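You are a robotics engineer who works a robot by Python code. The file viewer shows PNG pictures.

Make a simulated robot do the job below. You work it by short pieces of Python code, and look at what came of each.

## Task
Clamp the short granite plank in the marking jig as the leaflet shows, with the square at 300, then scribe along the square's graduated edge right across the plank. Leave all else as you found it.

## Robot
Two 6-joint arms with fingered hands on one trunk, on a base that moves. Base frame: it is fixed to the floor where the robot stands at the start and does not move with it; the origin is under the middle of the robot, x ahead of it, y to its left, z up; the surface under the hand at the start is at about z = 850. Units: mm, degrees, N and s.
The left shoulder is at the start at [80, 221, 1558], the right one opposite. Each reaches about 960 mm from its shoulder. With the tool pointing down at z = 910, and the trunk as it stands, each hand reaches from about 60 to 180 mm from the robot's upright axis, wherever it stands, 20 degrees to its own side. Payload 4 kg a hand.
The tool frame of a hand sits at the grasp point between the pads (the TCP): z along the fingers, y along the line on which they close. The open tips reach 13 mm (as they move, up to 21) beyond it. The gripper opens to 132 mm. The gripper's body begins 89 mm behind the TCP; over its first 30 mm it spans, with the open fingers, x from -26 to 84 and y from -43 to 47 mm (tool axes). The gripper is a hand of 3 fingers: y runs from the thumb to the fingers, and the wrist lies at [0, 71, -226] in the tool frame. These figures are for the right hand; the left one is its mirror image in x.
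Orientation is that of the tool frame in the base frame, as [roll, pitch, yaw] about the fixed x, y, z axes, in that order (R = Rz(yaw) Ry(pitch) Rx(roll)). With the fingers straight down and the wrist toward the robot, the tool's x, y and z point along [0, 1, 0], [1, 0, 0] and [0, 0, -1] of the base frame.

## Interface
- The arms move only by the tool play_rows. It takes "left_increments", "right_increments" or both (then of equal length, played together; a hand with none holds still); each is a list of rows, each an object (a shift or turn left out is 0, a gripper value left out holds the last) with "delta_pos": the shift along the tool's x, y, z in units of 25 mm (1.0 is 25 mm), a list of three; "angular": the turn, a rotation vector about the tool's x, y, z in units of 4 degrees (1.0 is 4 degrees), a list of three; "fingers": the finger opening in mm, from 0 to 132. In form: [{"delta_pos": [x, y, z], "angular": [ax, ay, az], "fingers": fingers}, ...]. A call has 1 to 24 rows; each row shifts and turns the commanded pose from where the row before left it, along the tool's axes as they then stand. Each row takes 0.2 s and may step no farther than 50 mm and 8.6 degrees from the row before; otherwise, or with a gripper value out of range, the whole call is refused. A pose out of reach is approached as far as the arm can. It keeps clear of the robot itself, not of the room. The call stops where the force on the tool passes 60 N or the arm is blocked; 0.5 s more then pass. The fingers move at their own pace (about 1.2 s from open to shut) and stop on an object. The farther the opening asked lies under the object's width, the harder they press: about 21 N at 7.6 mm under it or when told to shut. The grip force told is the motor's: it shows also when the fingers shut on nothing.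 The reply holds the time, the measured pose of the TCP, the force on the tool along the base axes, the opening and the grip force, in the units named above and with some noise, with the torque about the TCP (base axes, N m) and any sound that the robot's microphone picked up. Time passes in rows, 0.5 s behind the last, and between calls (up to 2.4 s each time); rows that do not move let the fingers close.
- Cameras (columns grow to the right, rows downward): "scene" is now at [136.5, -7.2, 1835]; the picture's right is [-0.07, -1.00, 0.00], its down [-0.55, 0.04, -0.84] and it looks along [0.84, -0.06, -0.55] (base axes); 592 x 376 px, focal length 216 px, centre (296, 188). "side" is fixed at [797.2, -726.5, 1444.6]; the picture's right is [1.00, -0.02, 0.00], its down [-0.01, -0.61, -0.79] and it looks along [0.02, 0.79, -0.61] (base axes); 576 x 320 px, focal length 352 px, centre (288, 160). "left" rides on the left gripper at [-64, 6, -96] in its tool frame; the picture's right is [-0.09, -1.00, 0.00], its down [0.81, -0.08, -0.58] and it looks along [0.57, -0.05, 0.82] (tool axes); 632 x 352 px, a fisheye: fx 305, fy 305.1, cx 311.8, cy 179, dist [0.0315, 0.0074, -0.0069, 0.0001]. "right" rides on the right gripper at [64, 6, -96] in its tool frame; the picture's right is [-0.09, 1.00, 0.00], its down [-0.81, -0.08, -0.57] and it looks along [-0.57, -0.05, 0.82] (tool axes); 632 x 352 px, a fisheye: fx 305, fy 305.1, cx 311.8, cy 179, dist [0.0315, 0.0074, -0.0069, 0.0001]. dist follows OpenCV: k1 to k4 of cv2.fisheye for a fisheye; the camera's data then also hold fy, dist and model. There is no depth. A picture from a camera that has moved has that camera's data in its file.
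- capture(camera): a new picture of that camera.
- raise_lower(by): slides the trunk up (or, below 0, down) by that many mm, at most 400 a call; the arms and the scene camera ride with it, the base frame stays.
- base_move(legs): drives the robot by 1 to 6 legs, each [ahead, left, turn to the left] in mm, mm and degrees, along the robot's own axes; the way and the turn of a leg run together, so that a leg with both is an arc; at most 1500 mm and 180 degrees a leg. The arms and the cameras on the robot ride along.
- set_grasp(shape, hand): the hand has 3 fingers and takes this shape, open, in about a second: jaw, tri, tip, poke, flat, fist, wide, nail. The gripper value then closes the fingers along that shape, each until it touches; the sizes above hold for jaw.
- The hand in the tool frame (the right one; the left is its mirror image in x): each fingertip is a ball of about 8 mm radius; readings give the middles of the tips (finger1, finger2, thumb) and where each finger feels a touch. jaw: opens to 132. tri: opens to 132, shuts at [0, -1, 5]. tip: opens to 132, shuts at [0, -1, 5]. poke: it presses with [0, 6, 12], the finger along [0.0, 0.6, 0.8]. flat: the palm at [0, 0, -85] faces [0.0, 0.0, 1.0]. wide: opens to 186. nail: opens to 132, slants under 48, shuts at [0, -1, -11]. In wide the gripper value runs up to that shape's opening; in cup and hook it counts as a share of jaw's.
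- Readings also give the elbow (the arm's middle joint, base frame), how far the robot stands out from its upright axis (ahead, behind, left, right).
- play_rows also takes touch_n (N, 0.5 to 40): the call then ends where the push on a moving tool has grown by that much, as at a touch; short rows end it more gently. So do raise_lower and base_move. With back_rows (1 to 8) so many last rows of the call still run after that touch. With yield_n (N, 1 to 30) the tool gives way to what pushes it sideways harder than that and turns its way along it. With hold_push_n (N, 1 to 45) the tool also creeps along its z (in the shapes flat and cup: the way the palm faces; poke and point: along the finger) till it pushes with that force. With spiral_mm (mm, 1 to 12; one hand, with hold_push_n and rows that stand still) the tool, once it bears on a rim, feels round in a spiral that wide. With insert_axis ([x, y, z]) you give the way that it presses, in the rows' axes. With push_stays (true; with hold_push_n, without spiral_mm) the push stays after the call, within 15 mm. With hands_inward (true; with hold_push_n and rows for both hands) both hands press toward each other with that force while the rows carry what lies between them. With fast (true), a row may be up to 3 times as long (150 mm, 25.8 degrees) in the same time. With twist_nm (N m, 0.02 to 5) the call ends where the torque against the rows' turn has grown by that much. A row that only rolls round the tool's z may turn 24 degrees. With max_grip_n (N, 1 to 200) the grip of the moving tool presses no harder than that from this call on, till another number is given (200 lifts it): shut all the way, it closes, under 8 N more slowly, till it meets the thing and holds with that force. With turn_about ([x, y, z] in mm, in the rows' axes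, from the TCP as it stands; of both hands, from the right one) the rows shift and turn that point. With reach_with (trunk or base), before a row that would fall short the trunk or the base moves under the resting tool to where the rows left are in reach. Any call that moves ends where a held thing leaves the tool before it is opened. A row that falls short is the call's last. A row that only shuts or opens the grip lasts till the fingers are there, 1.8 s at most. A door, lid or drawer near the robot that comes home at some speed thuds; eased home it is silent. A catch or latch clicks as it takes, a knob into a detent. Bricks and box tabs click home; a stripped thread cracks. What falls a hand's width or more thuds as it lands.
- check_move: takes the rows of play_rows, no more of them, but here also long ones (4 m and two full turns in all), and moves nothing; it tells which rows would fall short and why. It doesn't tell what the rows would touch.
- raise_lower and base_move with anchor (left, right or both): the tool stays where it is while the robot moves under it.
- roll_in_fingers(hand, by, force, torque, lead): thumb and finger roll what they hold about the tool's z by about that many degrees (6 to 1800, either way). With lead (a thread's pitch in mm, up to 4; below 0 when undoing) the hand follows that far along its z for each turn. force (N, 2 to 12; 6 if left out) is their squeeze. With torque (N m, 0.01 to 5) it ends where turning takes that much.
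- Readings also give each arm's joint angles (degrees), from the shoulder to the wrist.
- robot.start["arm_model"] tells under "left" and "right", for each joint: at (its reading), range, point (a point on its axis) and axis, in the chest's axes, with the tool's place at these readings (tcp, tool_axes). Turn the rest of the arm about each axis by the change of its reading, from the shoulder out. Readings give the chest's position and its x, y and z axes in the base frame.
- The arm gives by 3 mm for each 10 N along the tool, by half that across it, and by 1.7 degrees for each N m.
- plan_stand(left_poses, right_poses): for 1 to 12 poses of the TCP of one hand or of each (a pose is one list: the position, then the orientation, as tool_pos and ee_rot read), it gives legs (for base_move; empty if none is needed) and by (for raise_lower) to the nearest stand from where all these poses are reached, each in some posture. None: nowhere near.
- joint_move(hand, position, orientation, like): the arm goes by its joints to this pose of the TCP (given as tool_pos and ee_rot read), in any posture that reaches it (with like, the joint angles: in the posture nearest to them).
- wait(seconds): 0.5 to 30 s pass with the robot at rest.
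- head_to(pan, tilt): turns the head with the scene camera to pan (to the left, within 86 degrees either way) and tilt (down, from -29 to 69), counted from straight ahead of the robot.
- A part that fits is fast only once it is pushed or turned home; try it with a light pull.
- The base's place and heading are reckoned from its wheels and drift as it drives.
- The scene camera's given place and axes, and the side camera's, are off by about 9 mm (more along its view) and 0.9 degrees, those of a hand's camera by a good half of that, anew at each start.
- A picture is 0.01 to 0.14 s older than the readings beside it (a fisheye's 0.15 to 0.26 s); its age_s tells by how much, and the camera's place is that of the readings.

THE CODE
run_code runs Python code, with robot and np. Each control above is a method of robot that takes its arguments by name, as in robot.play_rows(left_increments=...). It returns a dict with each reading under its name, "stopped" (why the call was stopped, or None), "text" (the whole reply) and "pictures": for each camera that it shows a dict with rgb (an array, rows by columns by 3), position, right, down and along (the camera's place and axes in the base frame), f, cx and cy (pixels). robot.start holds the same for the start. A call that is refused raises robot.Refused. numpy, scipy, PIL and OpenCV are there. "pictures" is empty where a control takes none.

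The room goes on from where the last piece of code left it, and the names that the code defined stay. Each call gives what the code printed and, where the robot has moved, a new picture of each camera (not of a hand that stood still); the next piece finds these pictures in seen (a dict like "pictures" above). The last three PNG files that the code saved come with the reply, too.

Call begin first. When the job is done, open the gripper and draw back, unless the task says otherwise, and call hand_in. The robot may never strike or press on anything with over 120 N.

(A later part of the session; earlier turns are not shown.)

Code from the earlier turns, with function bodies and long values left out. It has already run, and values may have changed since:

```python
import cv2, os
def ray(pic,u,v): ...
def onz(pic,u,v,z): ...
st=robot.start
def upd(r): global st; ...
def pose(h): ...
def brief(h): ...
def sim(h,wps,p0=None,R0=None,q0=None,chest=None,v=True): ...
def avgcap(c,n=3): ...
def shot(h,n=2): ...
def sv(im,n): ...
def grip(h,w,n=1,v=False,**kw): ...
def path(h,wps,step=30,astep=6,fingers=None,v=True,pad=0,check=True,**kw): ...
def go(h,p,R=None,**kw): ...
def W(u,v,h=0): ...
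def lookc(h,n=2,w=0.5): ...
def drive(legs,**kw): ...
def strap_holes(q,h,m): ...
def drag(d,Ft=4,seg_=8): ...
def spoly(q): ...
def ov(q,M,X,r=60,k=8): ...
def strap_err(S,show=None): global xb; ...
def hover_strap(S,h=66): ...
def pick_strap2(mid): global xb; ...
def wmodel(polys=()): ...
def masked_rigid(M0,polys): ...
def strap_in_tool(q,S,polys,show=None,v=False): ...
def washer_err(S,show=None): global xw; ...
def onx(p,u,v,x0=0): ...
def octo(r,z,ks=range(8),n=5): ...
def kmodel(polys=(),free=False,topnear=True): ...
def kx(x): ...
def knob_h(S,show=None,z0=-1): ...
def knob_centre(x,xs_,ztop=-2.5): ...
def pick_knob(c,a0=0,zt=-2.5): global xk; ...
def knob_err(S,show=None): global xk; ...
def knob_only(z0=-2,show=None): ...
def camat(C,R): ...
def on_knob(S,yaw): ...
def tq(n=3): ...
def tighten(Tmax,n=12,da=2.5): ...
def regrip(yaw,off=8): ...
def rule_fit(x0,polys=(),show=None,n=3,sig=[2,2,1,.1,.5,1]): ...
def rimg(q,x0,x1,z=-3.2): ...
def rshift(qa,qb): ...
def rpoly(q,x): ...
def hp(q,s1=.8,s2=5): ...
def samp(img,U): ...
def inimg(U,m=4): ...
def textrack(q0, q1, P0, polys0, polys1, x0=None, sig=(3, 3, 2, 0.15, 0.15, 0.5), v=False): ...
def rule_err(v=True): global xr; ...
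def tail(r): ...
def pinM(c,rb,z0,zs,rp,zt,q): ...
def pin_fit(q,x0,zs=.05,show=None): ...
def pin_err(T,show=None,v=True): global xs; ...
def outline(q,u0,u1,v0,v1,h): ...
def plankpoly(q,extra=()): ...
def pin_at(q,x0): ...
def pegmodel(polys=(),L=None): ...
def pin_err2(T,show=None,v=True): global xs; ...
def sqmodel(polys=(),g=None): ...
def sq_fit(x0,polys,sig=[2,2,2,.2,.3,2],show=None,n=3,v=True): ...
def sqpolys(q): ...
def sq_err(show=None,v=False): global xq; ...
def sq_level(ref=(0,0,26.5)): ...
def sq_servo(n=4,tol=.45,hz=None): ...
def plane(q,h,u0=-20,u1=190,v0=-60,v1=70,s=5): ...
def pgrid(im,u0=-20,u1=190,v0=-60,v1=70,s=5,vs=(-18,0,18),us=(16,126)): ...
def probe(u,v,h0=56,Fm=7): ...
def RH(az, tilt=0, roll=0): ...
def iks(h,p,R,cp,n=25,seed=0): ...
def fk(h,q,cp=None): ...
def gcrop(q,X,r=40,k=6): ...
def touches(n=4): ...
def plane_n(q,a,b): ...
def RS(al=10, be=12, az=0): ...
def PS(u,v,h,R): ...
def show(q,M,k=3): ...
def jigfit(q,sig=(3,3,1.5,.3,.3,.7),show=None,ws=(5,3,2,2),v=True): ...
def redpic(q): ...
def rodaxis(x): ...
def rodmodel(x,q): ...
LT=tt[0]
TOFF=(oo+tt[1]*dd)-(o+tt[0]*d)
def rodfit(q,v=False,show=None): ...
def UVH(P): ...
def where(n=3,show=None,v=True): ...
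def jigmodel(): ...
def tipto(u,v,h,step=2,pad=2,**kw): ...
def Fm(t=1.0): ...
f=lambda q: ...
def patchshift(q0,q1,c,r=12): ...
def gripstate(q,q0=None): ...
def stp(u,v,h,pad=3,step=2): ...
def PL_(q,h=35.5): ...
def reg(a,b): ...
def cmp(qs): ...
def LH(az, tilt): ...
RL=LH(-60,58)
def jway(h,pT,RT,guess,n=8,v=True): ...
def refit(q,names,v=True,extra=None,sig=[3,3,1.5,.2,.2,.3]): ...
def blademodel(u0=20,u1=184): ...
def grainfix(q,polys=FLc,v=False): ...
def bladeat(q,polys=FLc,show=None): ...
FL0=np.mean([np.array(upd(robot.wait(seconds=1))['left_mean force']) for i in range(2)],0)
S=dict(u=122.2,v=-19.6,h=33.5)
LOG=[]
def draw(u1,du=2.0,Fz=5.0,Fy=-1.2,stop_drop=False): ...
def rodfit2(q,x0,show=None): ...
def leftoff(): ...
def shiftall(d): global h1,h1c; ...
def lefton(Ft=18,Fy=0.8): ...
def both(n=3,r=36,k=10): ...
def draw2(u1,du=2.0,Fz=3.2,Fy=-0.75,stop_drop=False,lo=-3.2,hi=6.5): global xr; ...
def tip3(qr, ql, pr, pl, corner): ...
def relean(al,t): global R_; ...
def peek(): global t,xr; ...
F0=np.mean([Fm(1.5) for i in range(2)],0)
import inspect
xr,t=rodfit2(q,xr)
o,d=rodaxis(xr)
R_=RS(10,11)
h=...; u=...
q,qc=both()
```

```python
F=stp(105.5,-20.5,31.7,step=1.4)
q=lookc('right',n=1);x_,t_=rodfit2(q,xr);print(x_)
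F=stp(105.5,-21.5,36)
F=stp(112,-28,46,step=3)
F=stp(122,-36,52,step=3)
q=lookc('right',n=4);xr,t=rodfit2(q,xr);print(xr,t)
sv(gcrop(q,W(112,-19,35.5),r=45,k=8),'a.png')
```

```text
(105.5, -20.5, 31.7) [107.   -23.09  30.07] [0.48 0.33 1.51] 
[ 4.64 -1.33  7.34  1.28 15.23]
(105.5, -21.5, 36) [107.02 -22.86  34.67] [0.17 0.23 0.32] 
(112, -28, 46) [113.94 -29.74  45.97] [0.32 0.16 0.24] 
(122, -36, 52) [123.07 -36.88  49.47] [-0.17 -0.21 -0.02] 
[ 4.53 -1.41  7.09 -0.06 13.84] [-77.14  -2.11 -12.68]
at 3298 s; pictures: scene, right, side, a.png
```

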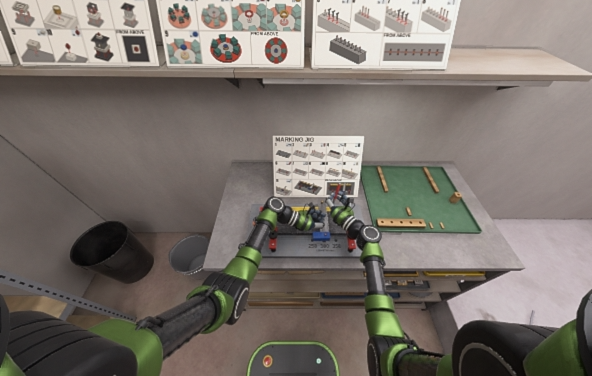

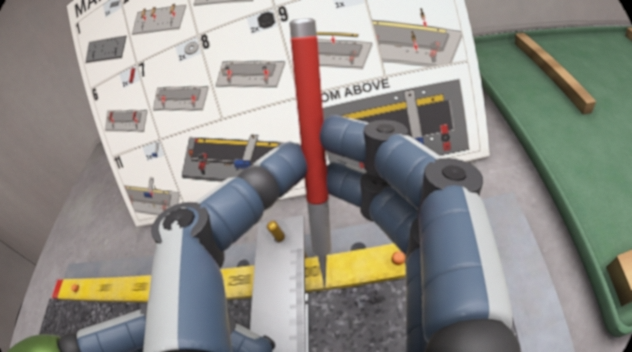

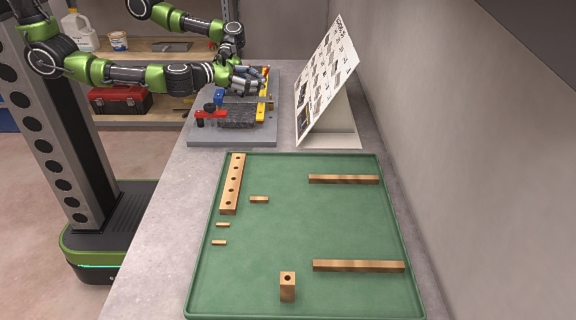

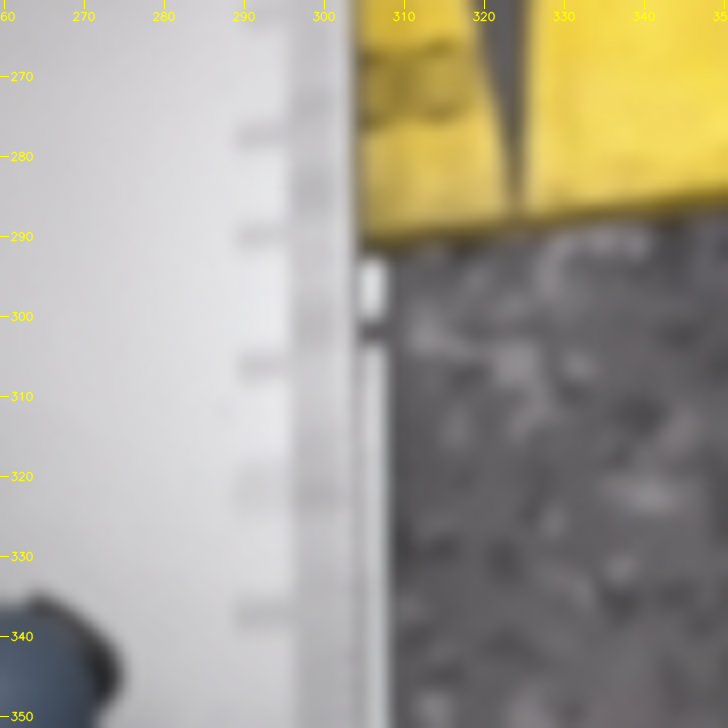

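```python
tipto(120,-60,90,step=6)
go('right',[660,200,1075],RH(0,6),step=8,astep=2)
touches(3)
qc,x=leftoff()
```

```text
right: t=3303.1 pos=[662.0, 199.9, 1073.1] rot=[178.7, -83.9, 1.4] F=[0.0, -0.7, -0.3] T=[-0.01, 0.01, -0.02] w=5.6 gf=20.8 q=[18.2, -10.1, 0.0, 108.0, 80.1, -60.5, 15.6] stop=None
[[11.5, 5.1, 4.1], [-11.1, 4.1, 3.2], [-0.4, -5.4, 3.0]] [[12.0, 10.4, 4.2], [-12.6, 9.5, 4.4], [0.0, -10.9, 3.7]] [-0.26, 0.12, -0.62] 5.6
[-0.13  0.67 16.  ] [ 0.07  0.29 12.79] [-0.56 -0.68 11.94] [-0.54  0.06  8.76] [-0.22  0.69  6.92] [-0.37 -0.96  4.97] [-0.81  0.41  1.45] [-0.2   0.21 -0.04] blade near 0.95 far 0.27 cc 0.98 dpose [ 3.02  3.71 -2.39]
at 3314 s; pictures: scene, right, left, side
```

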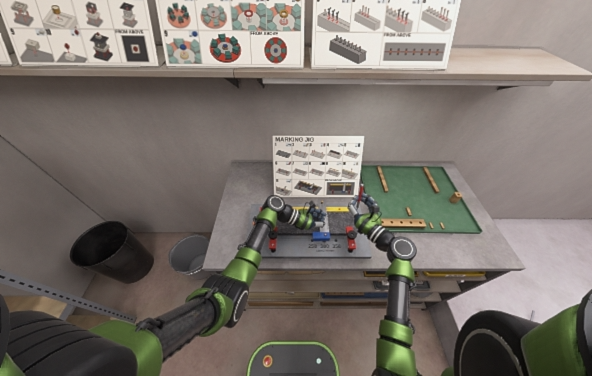

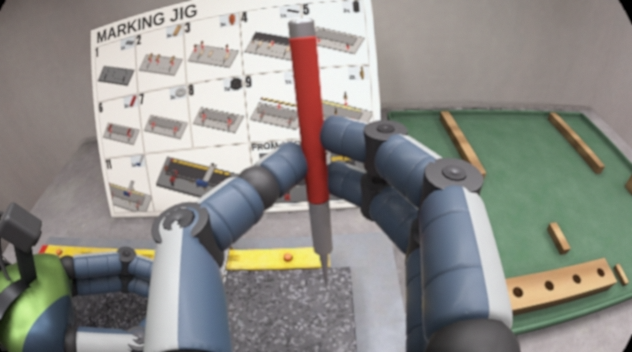

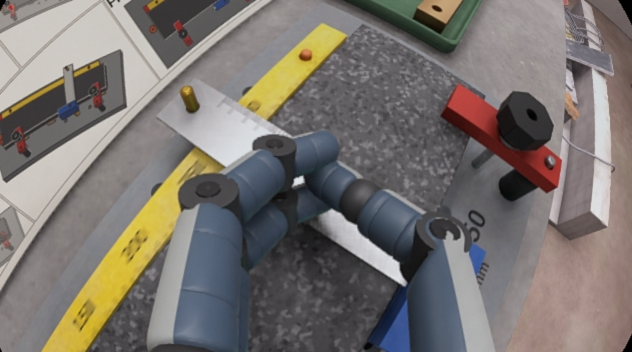

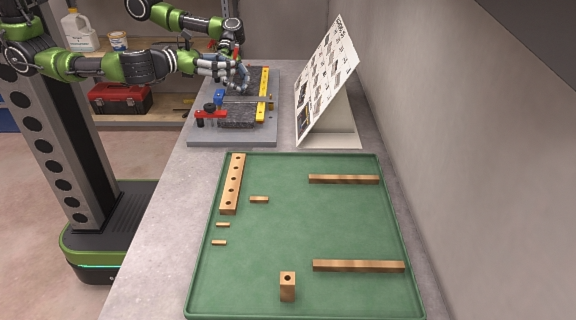

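```python
path('left',[(W(70,10,120),RL),(W(50,110,210),RL)],step=12)
ql=lookc('left',n=3)
q=lookc('right',n=3)
qs=avgcap('side',6)
sv(gcrop(qs,W(70,-20,35),r=50,k=9),'a.png')
print(brief('left'),brief('right'))
```

```text
left: t=3317.9 pos=[648.0, 432.1, 1082.0] rot=[-179.5, 58.0, 120.7] F=[0.7, 0.1, -0.8] T=[0.0, -0.01, -0.02] w=0.2 gf=20.4 q=[-4.1, 15.0, 0.0, 96.4, 70.4, -106.7, 38.4] stop=None
left: t=3318.9 pos=[648.0, 432.0, 1082.1] rot=[-179.5, 58.0, 120.7] F=[0.3, 0.3, -0.2] T=[0.01, 0.02, -0.04] w=0.2 gf=21.5 q=[-4.1, 15.0, 0.0, 96.4, 70.4, -106.7, 38.4] stop=None right: t=3318.9 pos=[664.2, 198.8, 1072.5] rot=[178.7, -83.9, 1.4] F=[0.0, 0.1, -0.9] T=[0.01, 0.01, -0.01] w=5.6 gf=21.1 q=[18.3, -10.2, 0.0, 108.0, 80.1, -60.6, 15.5] stop=None
at 3319 s; pictures: scene, left, side, a.png
```

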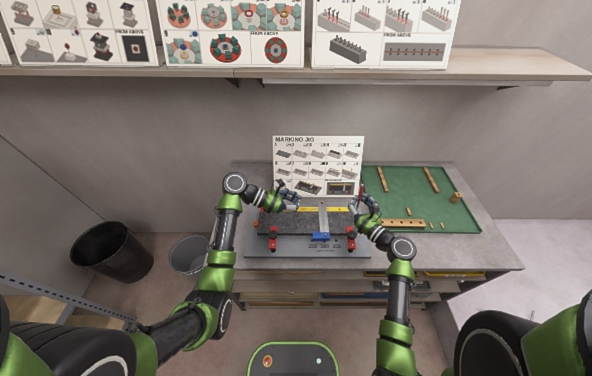

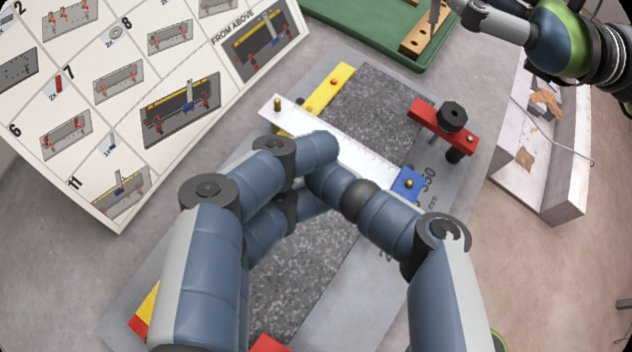

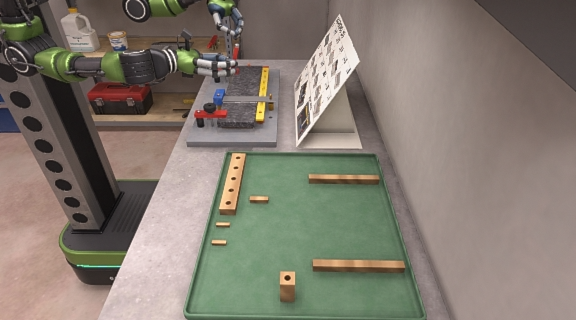

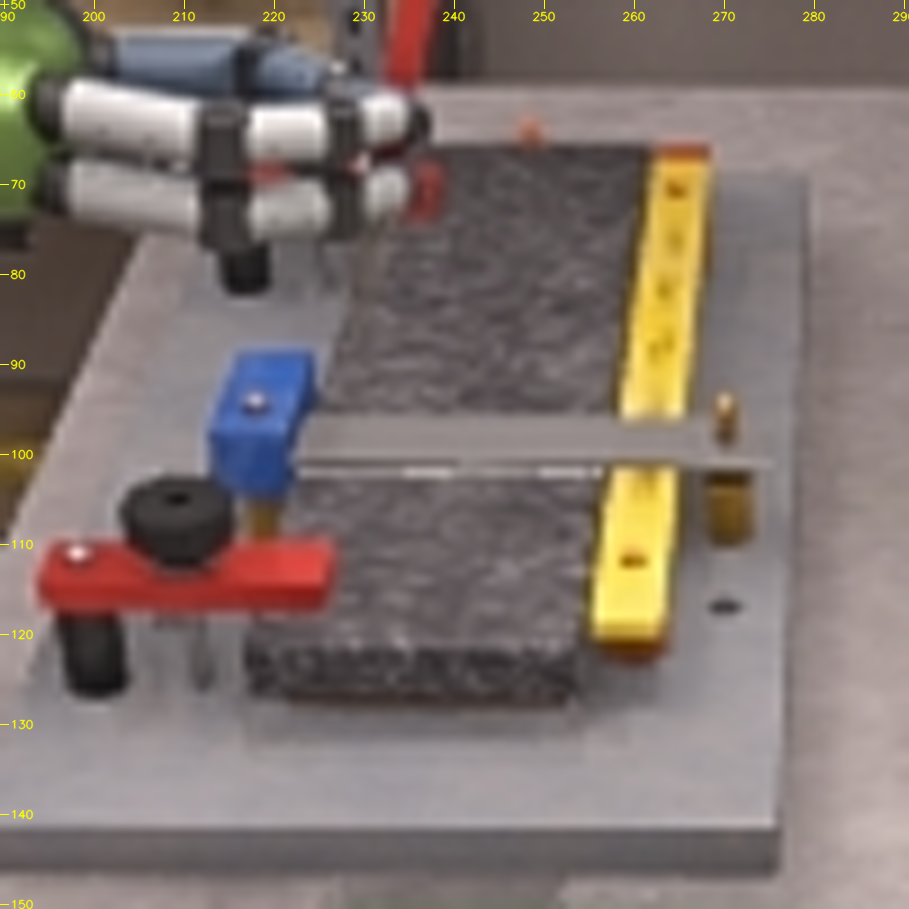

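```python
go('right',[613,233,1080],RH(0,4),step=10,astep=2)
go('left',[600,520,1130],RL,step=20)
drive([[0,-565,0],[110,0,0]])
print(brief('right'))
q=lookc('right',n=2);xr,t=rodfit2(q,xr);print(xr,t)
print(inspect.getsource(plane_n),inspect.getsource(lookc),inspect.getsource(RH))
```

```text
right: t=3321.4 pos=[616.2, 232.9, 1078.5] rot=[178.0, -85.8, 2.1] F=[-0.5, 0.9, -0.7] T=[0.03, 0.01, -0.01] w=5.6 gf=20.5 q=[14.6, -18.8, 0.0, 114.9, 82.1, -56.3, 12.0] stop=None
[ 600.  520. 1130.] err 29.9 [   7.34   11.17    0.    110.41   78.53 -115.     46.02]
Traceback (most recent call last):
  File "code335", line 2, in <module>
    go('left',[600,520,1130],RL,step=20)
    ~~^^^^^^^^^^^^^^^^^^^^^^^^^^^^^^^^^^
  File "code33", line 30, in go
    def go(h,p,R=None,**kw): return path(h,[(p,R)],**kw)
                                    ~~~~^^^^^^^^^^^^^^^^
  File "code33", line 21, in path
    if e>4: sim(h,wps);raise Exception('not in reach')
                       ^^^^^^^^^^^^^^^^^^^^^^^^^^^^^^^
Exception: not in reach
at 3321 s; pictures: scene, right, side
```

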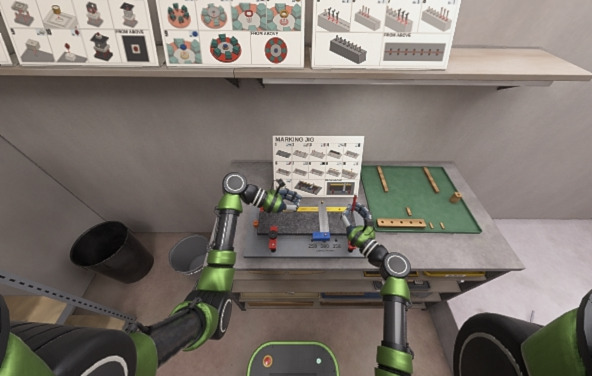

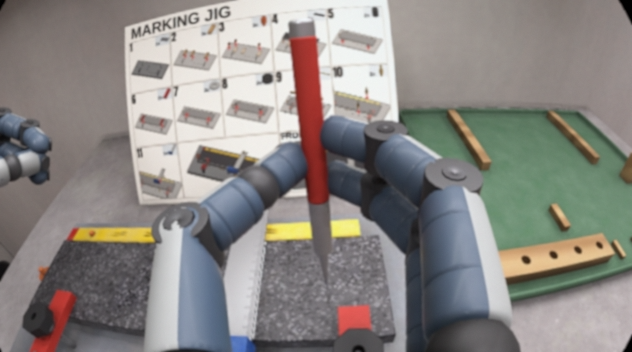

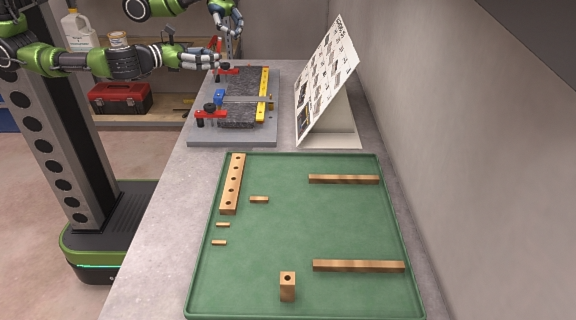

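```python
q=lookc('right',n=6)
sv(gcrop(q,W(72,-19,35.5),r=62,k=8),'a.png')
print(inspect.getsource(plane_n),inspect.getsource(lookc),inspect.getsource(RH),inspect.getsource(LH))
for R in (LH(-30,50),LH(-15,40),LH(0,40)):
    print(sim('left',[(np.array([590,600,1130.]),R)],v=False))
```

```text
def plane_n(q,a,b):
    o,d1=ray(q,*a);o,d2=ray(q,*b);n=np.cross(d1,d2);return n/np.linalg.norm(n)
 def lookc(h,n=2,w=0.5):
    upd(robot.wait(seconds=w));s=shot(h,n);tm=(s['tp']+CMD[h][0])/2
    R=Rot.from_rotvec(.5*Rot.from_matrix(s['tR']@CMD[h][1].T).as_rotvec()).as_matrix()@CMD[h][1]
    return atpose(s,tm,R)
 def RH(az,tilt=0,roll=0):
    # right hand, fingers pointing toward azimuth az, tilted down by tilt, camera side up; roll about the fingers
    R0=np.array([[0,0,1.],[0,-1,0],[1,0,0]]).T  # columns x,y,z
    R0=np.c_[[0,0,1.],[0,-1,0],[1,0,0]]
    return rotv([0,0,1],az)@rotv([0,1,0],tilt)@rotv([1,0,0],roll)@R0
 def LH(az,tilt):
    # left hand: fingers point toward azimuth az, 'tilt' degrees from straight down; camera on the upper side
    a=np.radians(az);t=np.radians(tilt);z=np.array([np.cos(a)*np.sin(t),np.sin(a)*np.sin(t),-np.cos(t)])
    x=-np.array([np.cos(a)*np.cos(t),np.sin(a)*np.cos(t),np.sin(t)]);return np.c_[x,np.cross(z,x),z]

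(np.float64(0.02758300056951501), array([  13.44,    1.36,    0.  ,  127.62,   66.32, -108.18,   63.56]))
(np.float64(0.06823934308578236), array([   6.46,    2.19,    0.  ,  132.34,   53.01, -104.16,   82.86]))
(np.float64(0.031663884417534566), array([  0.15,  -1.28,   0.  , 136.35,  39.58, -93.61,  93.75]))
at 3322 s; pictures: scene, side, a.png
```

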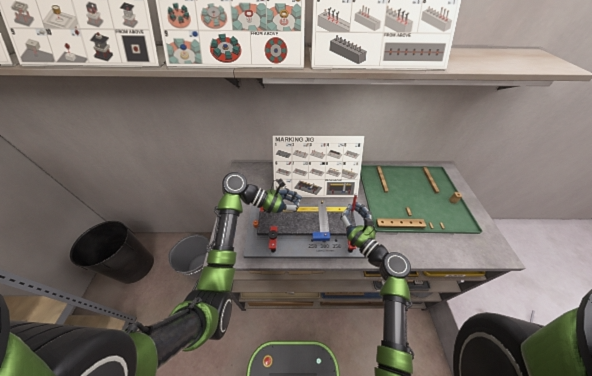

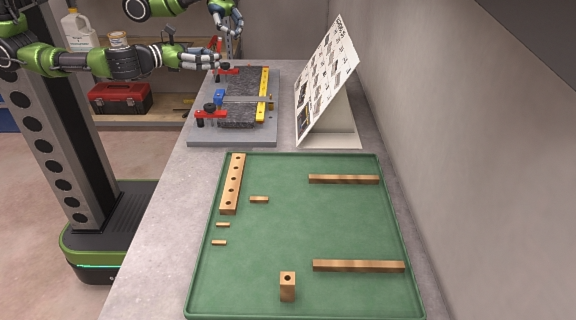

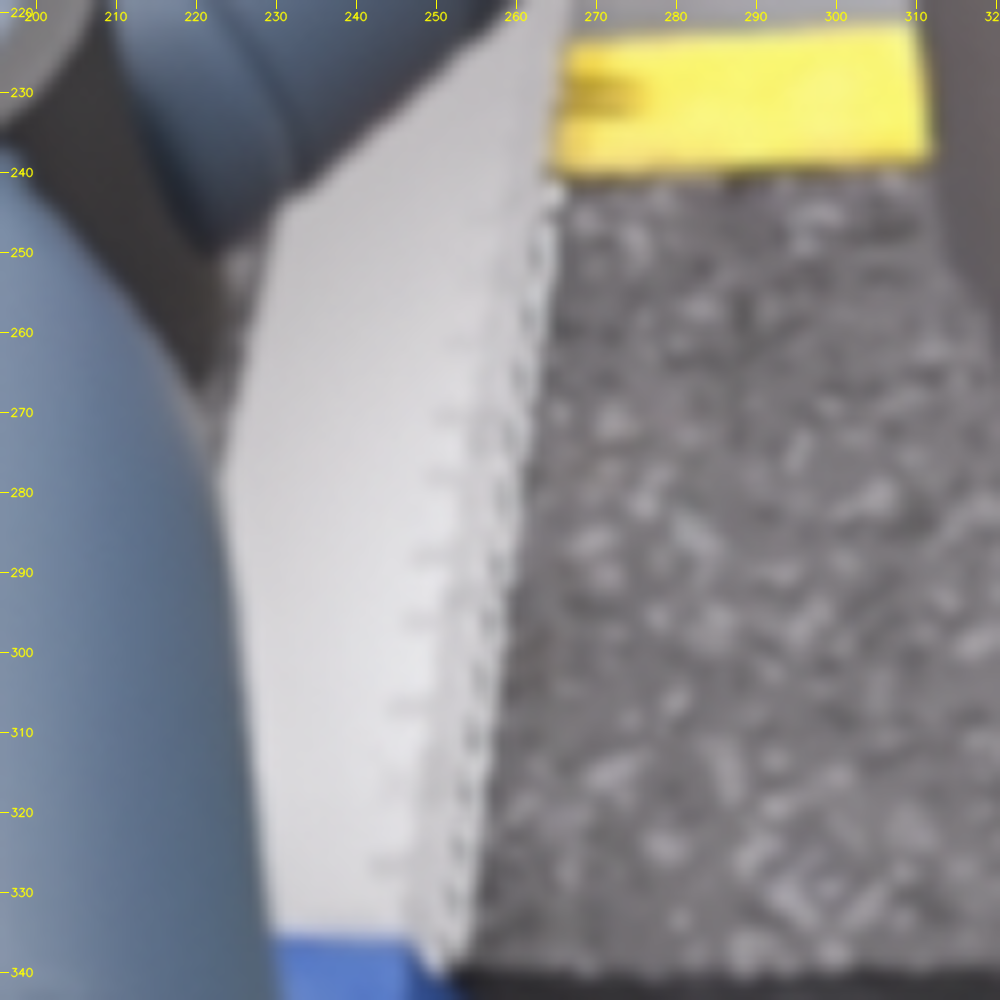

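```python
go('left',[600,590,1140],LH(-20,55),step=20,astep=4)
drive([[0,-565,0],[110,0,0]])
print(brief('right'))
q=lookc('right',n=2);xr,t=rodfit2(q,xr);print(xr,t)
```

```text
left: t=3324.7 pos=[602.3, 592.7, 1138.3] rot=[-179.9, 55.1, 160.1] F=[0.4, 0.7, 0.1] T=[-0.01, 0.03, -0.01] w=0.2 gf=21.5 q=[10.2, -3.4, 0.0, 131.3, 60.6, -94.7, 64.3] stop=None
base [164.5, -122.0, -1.4] None
right: t=3330.3 pos=[716.0, -351.0, 1079.3] rot=[179.5, -85.7, -0.1] F=[0.0, -0.1, -0.5] T=[0.0, -0.03, -0.03] w=5.6 gf=21.2 q=[14.6, -18.7, 0.0, 114.8, 82.1, -56.3, 12.0] stop=None
[ 4.91 -1.46  5.79 -0.34  9.65] [-77.94  -1.76  -8.21]
at 3331 s; pictures: scene, right, left, side
```

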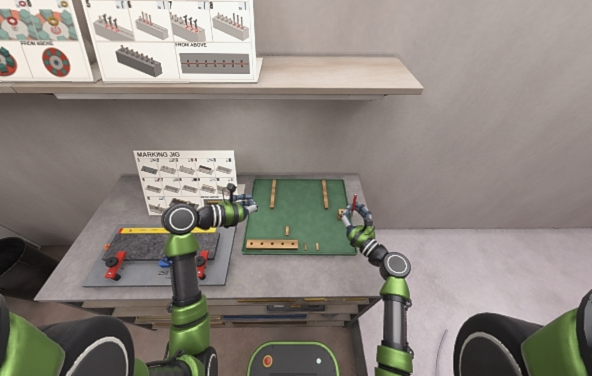

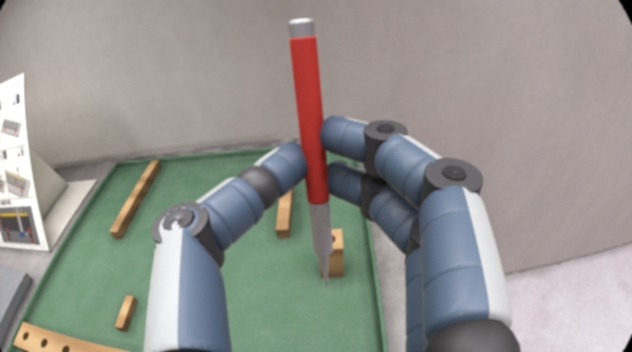

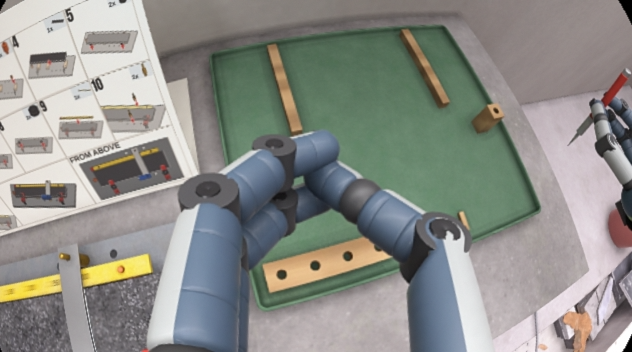

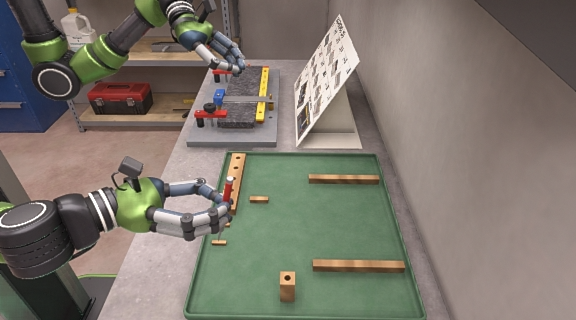

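```python
go('right',[770,-335,1035],RH(0,2),step=10,astep=2)
q=lookc('right',n=4);qs=avgcap('side',6);ql=lookc('left',n=4)
xr,t=rodfit2(q,xr);print(xr,t)
P=q['tp']
sheet_=[gcrop(q,np.array([806,-360,910.]),r=45,k=6),gcrop(qs,P+[0,0,-10],r=45,k=6),gcrop(ql,P+[0,0,-10],r=67.5,k=4)]
h=min(s.shape[0] for s in sheet_)
sv(np.hstack([s[:h] for s in sheet_]),'a.png')
```

```text
right: t=3332.9 pos=[769.0, -336.6, 1035.4] rot=[179.4, -88.1, 0.5] F=[0.5, 0.1, 0.5] T=[0.01, 0.03, 0.02] w=5.6 gf=21.5 q=[9.5, -10.6, 0.0, 99.2, 89.2, -50.9, 0.6] stop=None
[ 4.92 -1.47  5.73 -0.34  9.75] [-77.9   -1.76  -8.4 ]
Traceback (most recent call last):
  File "code338", line 5, in <module>
    sheet_=[gcrop(q,np.array([806,-360,910.]),r=45,k=6),gcrop(qs,P+[0,0,-10],r=45,k=6),gcrop(ql,P+[0,0,-10],r=67.5,k=4)]
                                                                                       ~~~~~^^^^^^^^^^^^^^^^^^^^^^^^^^^
  File "code233", line 6, in gcrop
    u,v=np.round(proj(q,X)).astype(int);im=cv2.getRectSubPix(q['rgb'],(2*r+1,2*r+1),(float(u),float(v)));im=cv2.resize(im,None,fx=k,fy=k,interpolation=cv2.INTER_CUBIC).copy()
                                           ~~~~~~~~~~~~~~~~~^^^^^^^^^^^^^^^^^^^^^^^^^^^^^^^^^^^^^^^^^^^^
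cv2.error: OpenCV(4.12.0) :-1: error: (-5:Bad argument) in function 'getRectSubPix'
> Overload resolution failed:
>  - Can't parse 'patchSize'. Sequence item with index 0 has a wrong type
>  - Can't parse 'patchSize'. Sequence item with index 0 has a wrong type
at 3334 s; pictures: scene, right, side
```

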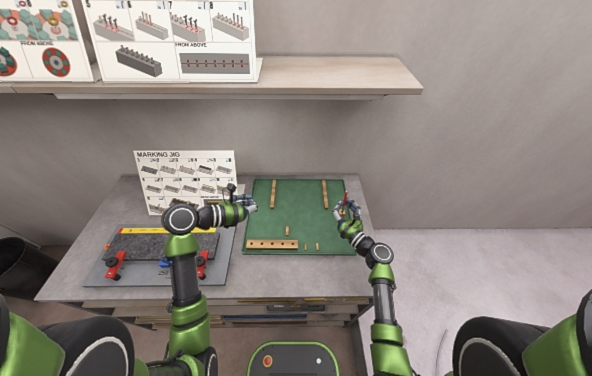

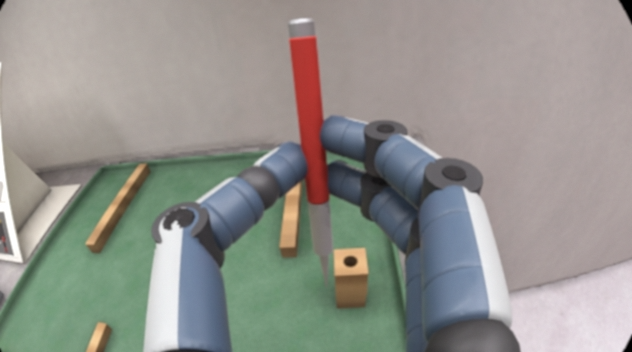

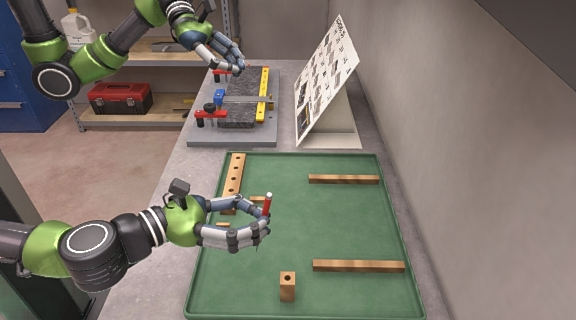

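```python
for p,R in (([740,-190,1040],LH(-60,75)),([730,-190,1040],LH(-50,75)),([750,-190,1040],LH(-65,70))):
    print(sim('left',[(np.array(p,float),R)],v=False))
grip('left',110,2)
go('left',[740,-190,1040],LH(-60,75),step=20,astep=4)
q=lookc('right',n=4);qs=avgcap('side',6);ql=lookc('left',n=4)
P=q['tp']
sheet_=[gcrop(q,np.array([806,-360,910.]),r=45,k=6),gcrop(qs,P+[0,0,-10],r=45,k=6)]
sv(np.hstack(sheet_),'a.png')
sv(gcrop(ql,P+[15,-10,-40],r=130,k=4),'b.png')
```

```text
(np.float64(0.05888592419597552), array([ -6.21,   9.7 ,   0.  ,  86.39,  78.95, -94.44,  15.24]))
(np.float64(0.03342887223784329), array([ -8.81,   2.6 ,   0.  ,  95.11,  77.3 , -82.53,  19.38]))
(np.float64(0.07702418557208944), array([  -5.94,   14.87,    0.  ,   82.59,   75.91, -100.95,   18.15]))
left: t=3338.0 pos=[738.5, -190.5, 1041.1] rot=[179.5, 74.8, 119.7] F=[0.3, 0.3, -0.2] T=[0.0, -0.01, -0.01] w=109.7 gf=0.0 q=[-6.4, 9.2, 0.0, 87.2, 78.8, -94.1, 15.5] stop=None
at 3339 s; pictures: scene, left, side, a.png, b.png
```

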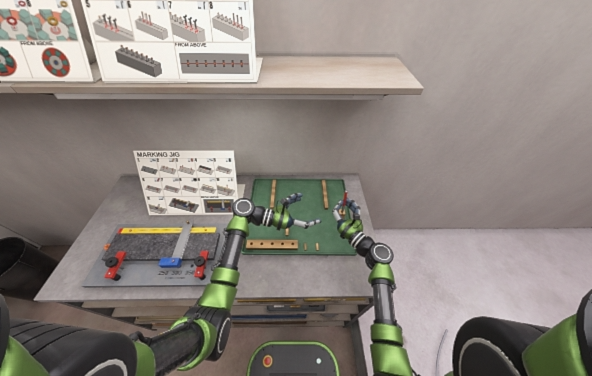

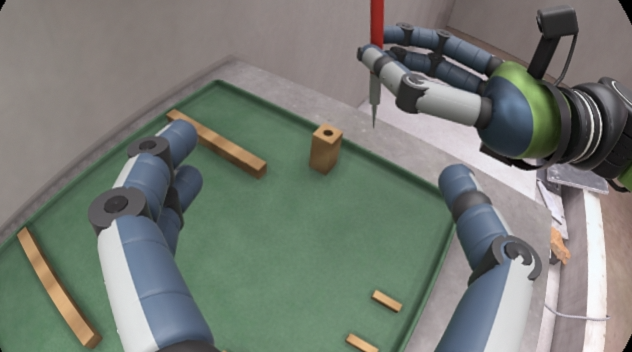

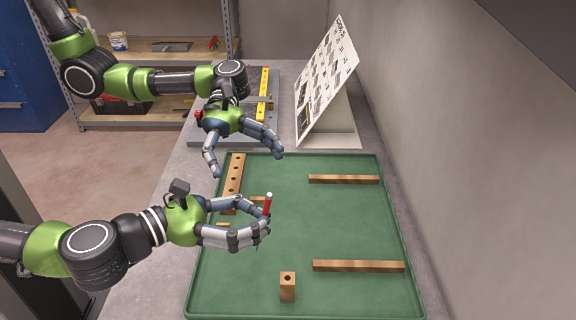

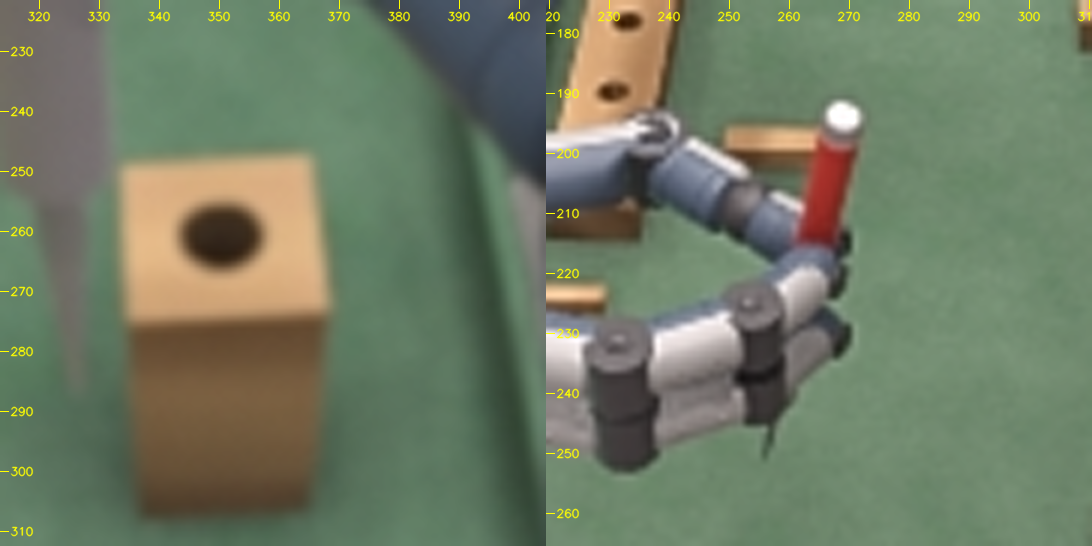

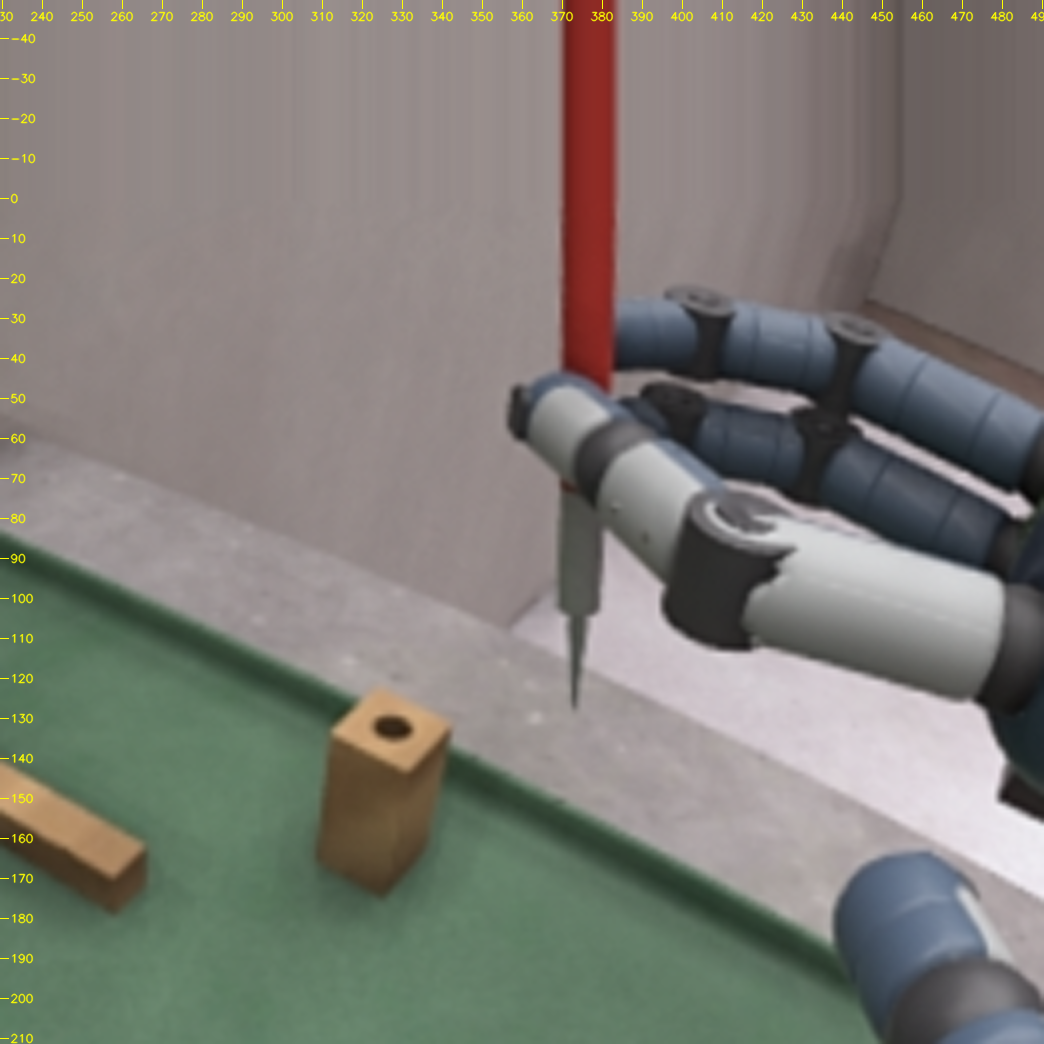

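```python
def tri2(a,b):
    (o1,d1),(o2,d2)=a,b;A=np.c_[d1,-d2];s=np.linalg.lstsq(A,o2-o1,rcond=None)[0];p1=o1+s[0]*d1;p2=o2+s[1]*d2;return p1,p2
Hr,Hl=tri2(ray(q,350.3,260.7),ray(ql,327.8,132.2));print('hole',Hr,Hl, onz(q,350.3,260.7,910.4),onz(ql,327.8,132.2,910.4))
Tr,Tl=tri2(ray(q,326.6,288.5),ray(ql,373.2,128.5));print('tip',Tr,Tl,'tool',q['tR'].T@(Tr-q['tp']))
nl=plane_n(ql,(373.2,128.5),(376.6,2));ns=plane_n(qs,(256.1,251),(269,193.8));nr=plane_n(q,(326.6,288.5),(301.5,22))
for n in (nl,ns):
    d=np.cross(nr,n);d/=np.linalg.norm(d)*np.sign(d[2]);print(d,np.degrees(d[:2]),'tool',np.degrees((q['tR'].T@d)[1:]))
print(pose('right'),st['right_joints'] if 'right_joints' in st else list(st.keys()))
```

```text
hole [ 810.82 -353.22  913.18] [ 810.22 -353.04  912.72] [ 812.9  -353.42  910.4 ] [ 811.27 -355.5   910.4 ]
tip [ 757.45 -334.65  959.55] [ 757.41 -334.64  959.52] tool [-75.96  -1.18  -9.42]
[0.2  0.   0.98] [11.42  0.12] tool [-0.07  9.46]
[0.2  0.   0.98] [11.22  0.11] tool [-0.06  9.26]
(array([ 769.1, -336.2, 1035.4]), array([[ 0.03, -0.  ,  1.  ],
       [ 0.  , -1.  , -0.  ],
       [ 1.  ,  0.  , -0.03]])) ['stopped', 'text', 'time_s', 'left_tool_pos', 'left_ee_rot', 'left_force', 'left_mean force', 'left_torque', 'left_grip_width', 'left_grip_force', 'left_shape', 'left_fingertips', 'left_joint angles', 'left_elbow', 'right_tool_pos', 'right_ee_rot', 'right_force', 'right_mean force', 'right_torque', 'right_grip_width', 'right_grip_force', 'right_shape', 'right_fingertips', 'right_touch', 'right_joint angles', 'right_elbow', 'trunk travel left (down, up)', 'robot x, y, heading', 'stands out', 'chest position', 'chest axes', 'head pan, tilt', 'pictures']
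at 3339 s; pictures: none, as the robot has not moved
```

```python
HOLE=np.array([811.2,-353.4,912.]);TP=np.array([-76.5,-1.2,-9.5])
Rh=RH(0,0)
def tip2(P,step=4,pad=2,**kw):return path('right',[(np.array(P,float)-Rh@TP,Rh)],step=step,astep=1,pad=pad,v=False,**kw)
tip2(HOLE+[0,0,40],step=8);tip2(HOLE+[0,0,5])
def hv(n=3):
    global q,ql,xr,t
    q=lookc('right',n=n);ql=lookc('left',n=n);xr,t=rodfit2(q,xr)
    sv(np.hstack([gcrop(q,HOLE+[0,0,8],r=45,k=7),gcrop(ql,HOLE+[0,0,8],r=45,k=7)]),'a.png');print(xr,t,pose('right')[0],st['right_mean force'])
hv();F0=np.array(st['right_mean force'])
```

```text
[ 4.93 -1.54  5.71 -0.06 10.45] [-77.73  -2.24  -9.4 ] [ 820.7 -354.3  995. ] [-0.41, -0.12, -0.73]
at 3344 s; pictures: scene, right, side, a.png
```

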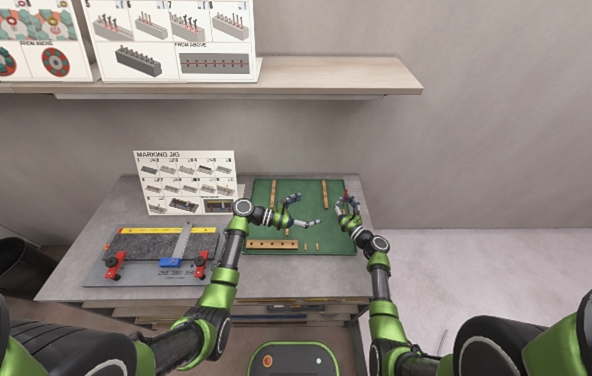

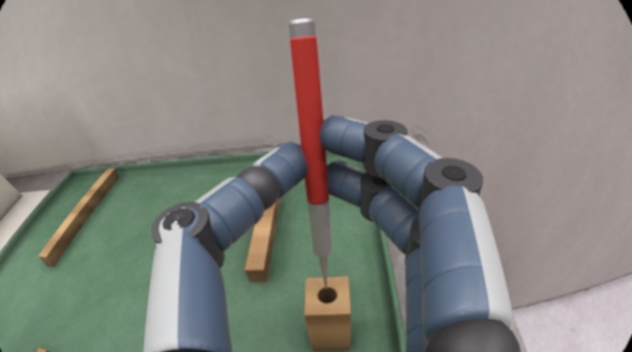

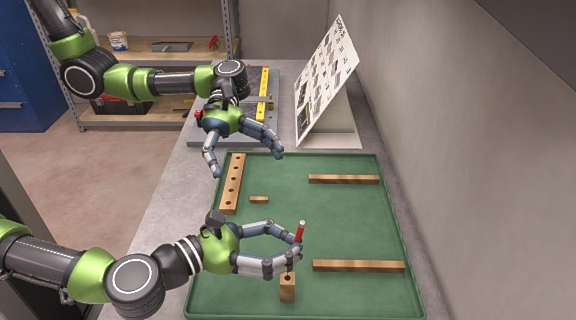

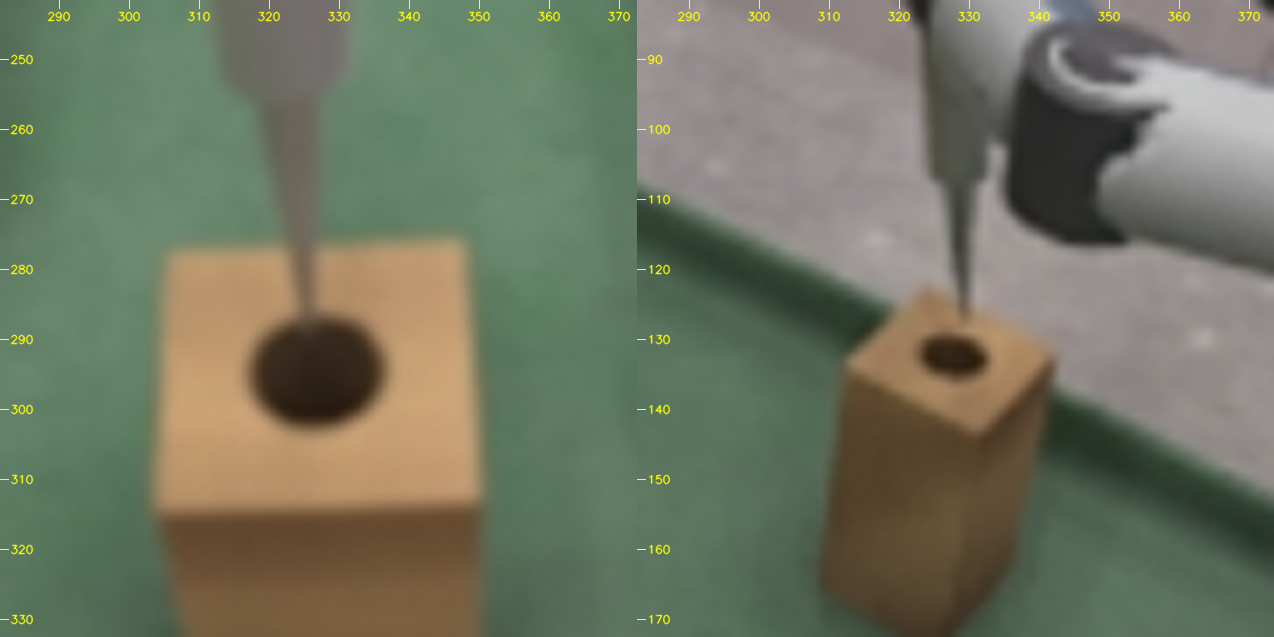

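```python
r=tip2(HOLE+[-2,0,-17],step=3,touch_n=2.5);print(r['stopped'])
for dx in (-5,-7.5,-10,-12,-14,-16):
    tip2(HOLE+[dx,0,-17],step=1.5,pad=3);F=np.array(st['right_mean force'])-F0
    q=lookc('right',n=1);xr,t=rodfit2(q,xr);print(dx,F,xr)
    if F[0]>2.2 or xr[4]<2:break
hv()
```

```text
None
-5 [0.49 0.18 0.22] [ 4.92 -1.55  5.7  -0.07  9.98]
-7.5 [ 0.97  0.09 -0.09] [ 4.87 -1.57  5.69  0.05  8.87]
-10 [1.39 0.37 0.3 ] [ 4.87 -1.67  5.47 -0.31  6.32]
-12 [2.26 0.3  0.32] [ 4.89 -1.69  5.47  0.45  5.07]
[ 4.9  -1.69  5.46  0.46  5.02] [-78.8   -3.14  -1.92] [ 809.3 -357.2  970.1] [1.59, 0.38, 0.02]
at 3354 s; pictures: scene, right, side, a.png
```

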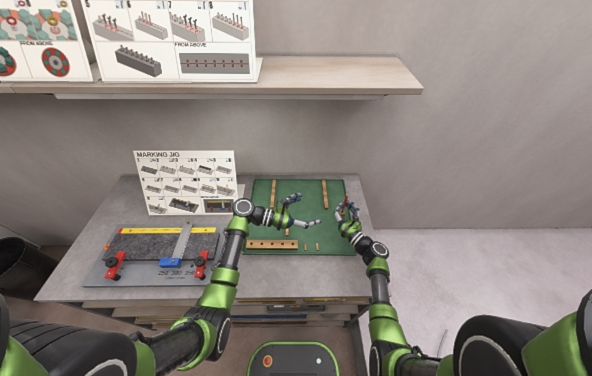

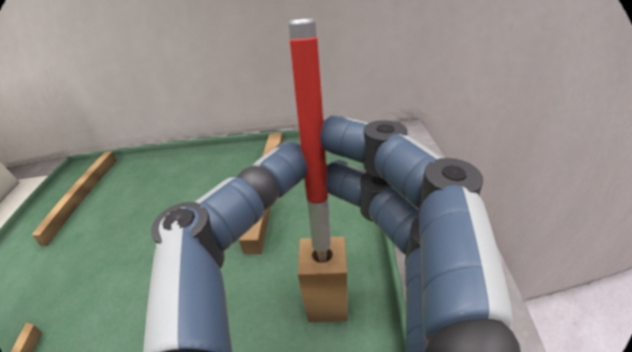

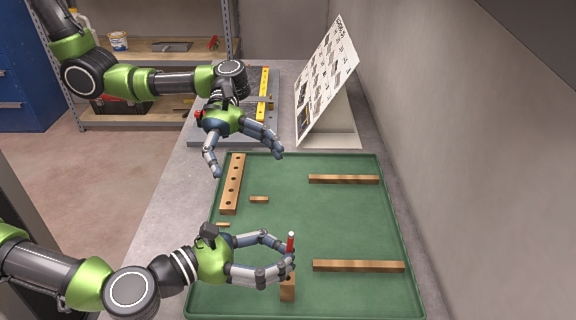

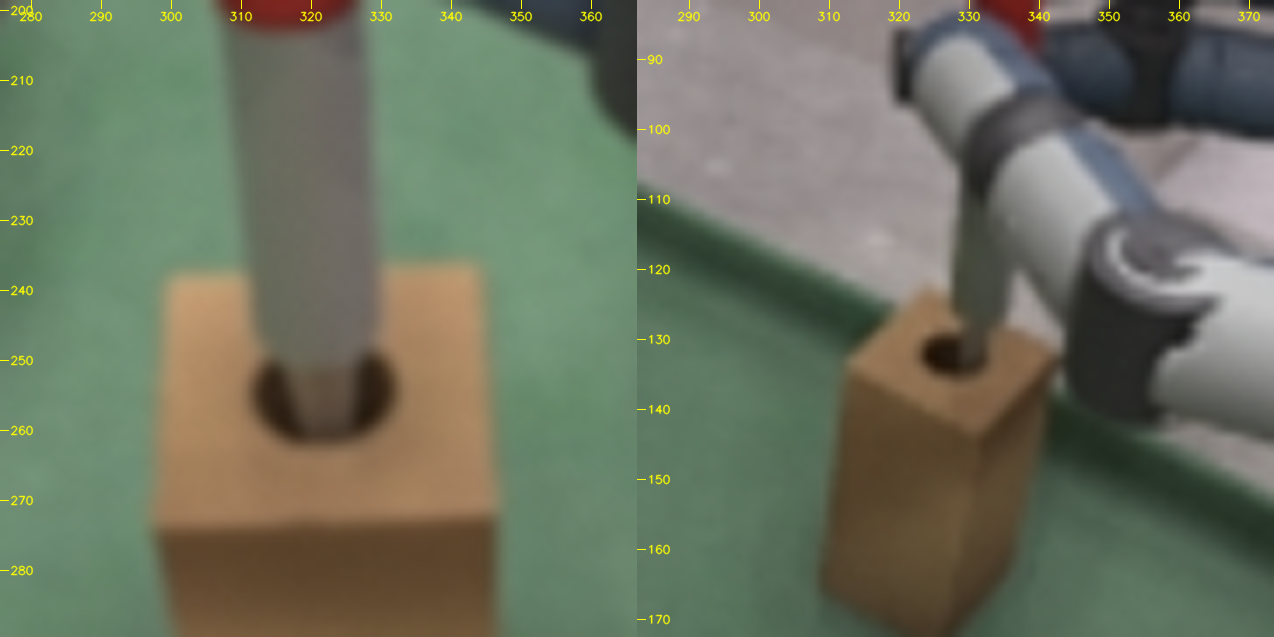

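```python
REF=ql['rgb'][145:178,305:340].copy()
def hshift(ql):
    r=cv2.matchTemplate(ql['rgb'][135:188,295:350].astype(np.float32),REF.astype(np.float32),cv2.TM_CCOEFF_NORMED);i,j=np.unravel_index(r.argmax(),r.shape);return j-10,i-10,round(float(r.max()),2)
for dx in (-13.5,-15,-16.5,-18,-19.5):
    tip2(HOLE+[dx,0,-17],step=1.5,pad=3);F=np.array(st['right_mean force'])-F0
    q=lookc('right',n=1);xr,t=rodfit2(q,xr);s=hshift(shot('left',1));print(dx,F,xr,s)
    if F[0]>3.3 or xr[4]<0 or abs(s[0])>0:break
hv();touches(3)
```

```text
-13.5 [2.35 0.35 0.17] [ 4.85 -1.65  5.47 -0.09  4.79] (np.int64(0), np.int64(0), 0.99)
-15 [ 2.48 -0.07  0.38] [ 4.81 -1.65  5.46 -0.57  2.84] (np.int64(0), np.int64(0), 1.0)
-16.5 [2.74 0.41 0.24] [ 4.82 -1.65  5.41 -0.32  1.44] (np.int64(0), np.int64(0), 0.99)
-18 [3.21 0.19 0.83] [ 4.79 -1.65  5.42  0.02  0.28] (np.int64(0), np.int64(0), 1.0)
-19.5 [2.97 0.26 0.29] [ 4.85 -1.64  5.38  0.24 -0.99] (np.int64(0), np.int64(0), 0.99)
[ 4.86 -1.64  5.36  0.26 -1.  ] [-79.14  -2.8    6.79] [ 802.6 -356.7  969.9] [2.18, 0.08, -0.39]
[[12.2, 4.0, 3.7], [-10.9, 4.1, 5.0], [-0.3, -4.7, 3.3]] [[12.0, 10.4, 4.2], [-11.8, 9.0, 6.0], [0.0, -10.9, 3.7]] [2.51, 0.36, -0.66] 5.9
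at 3363 s; pictures: scene, right, side, a.png
```

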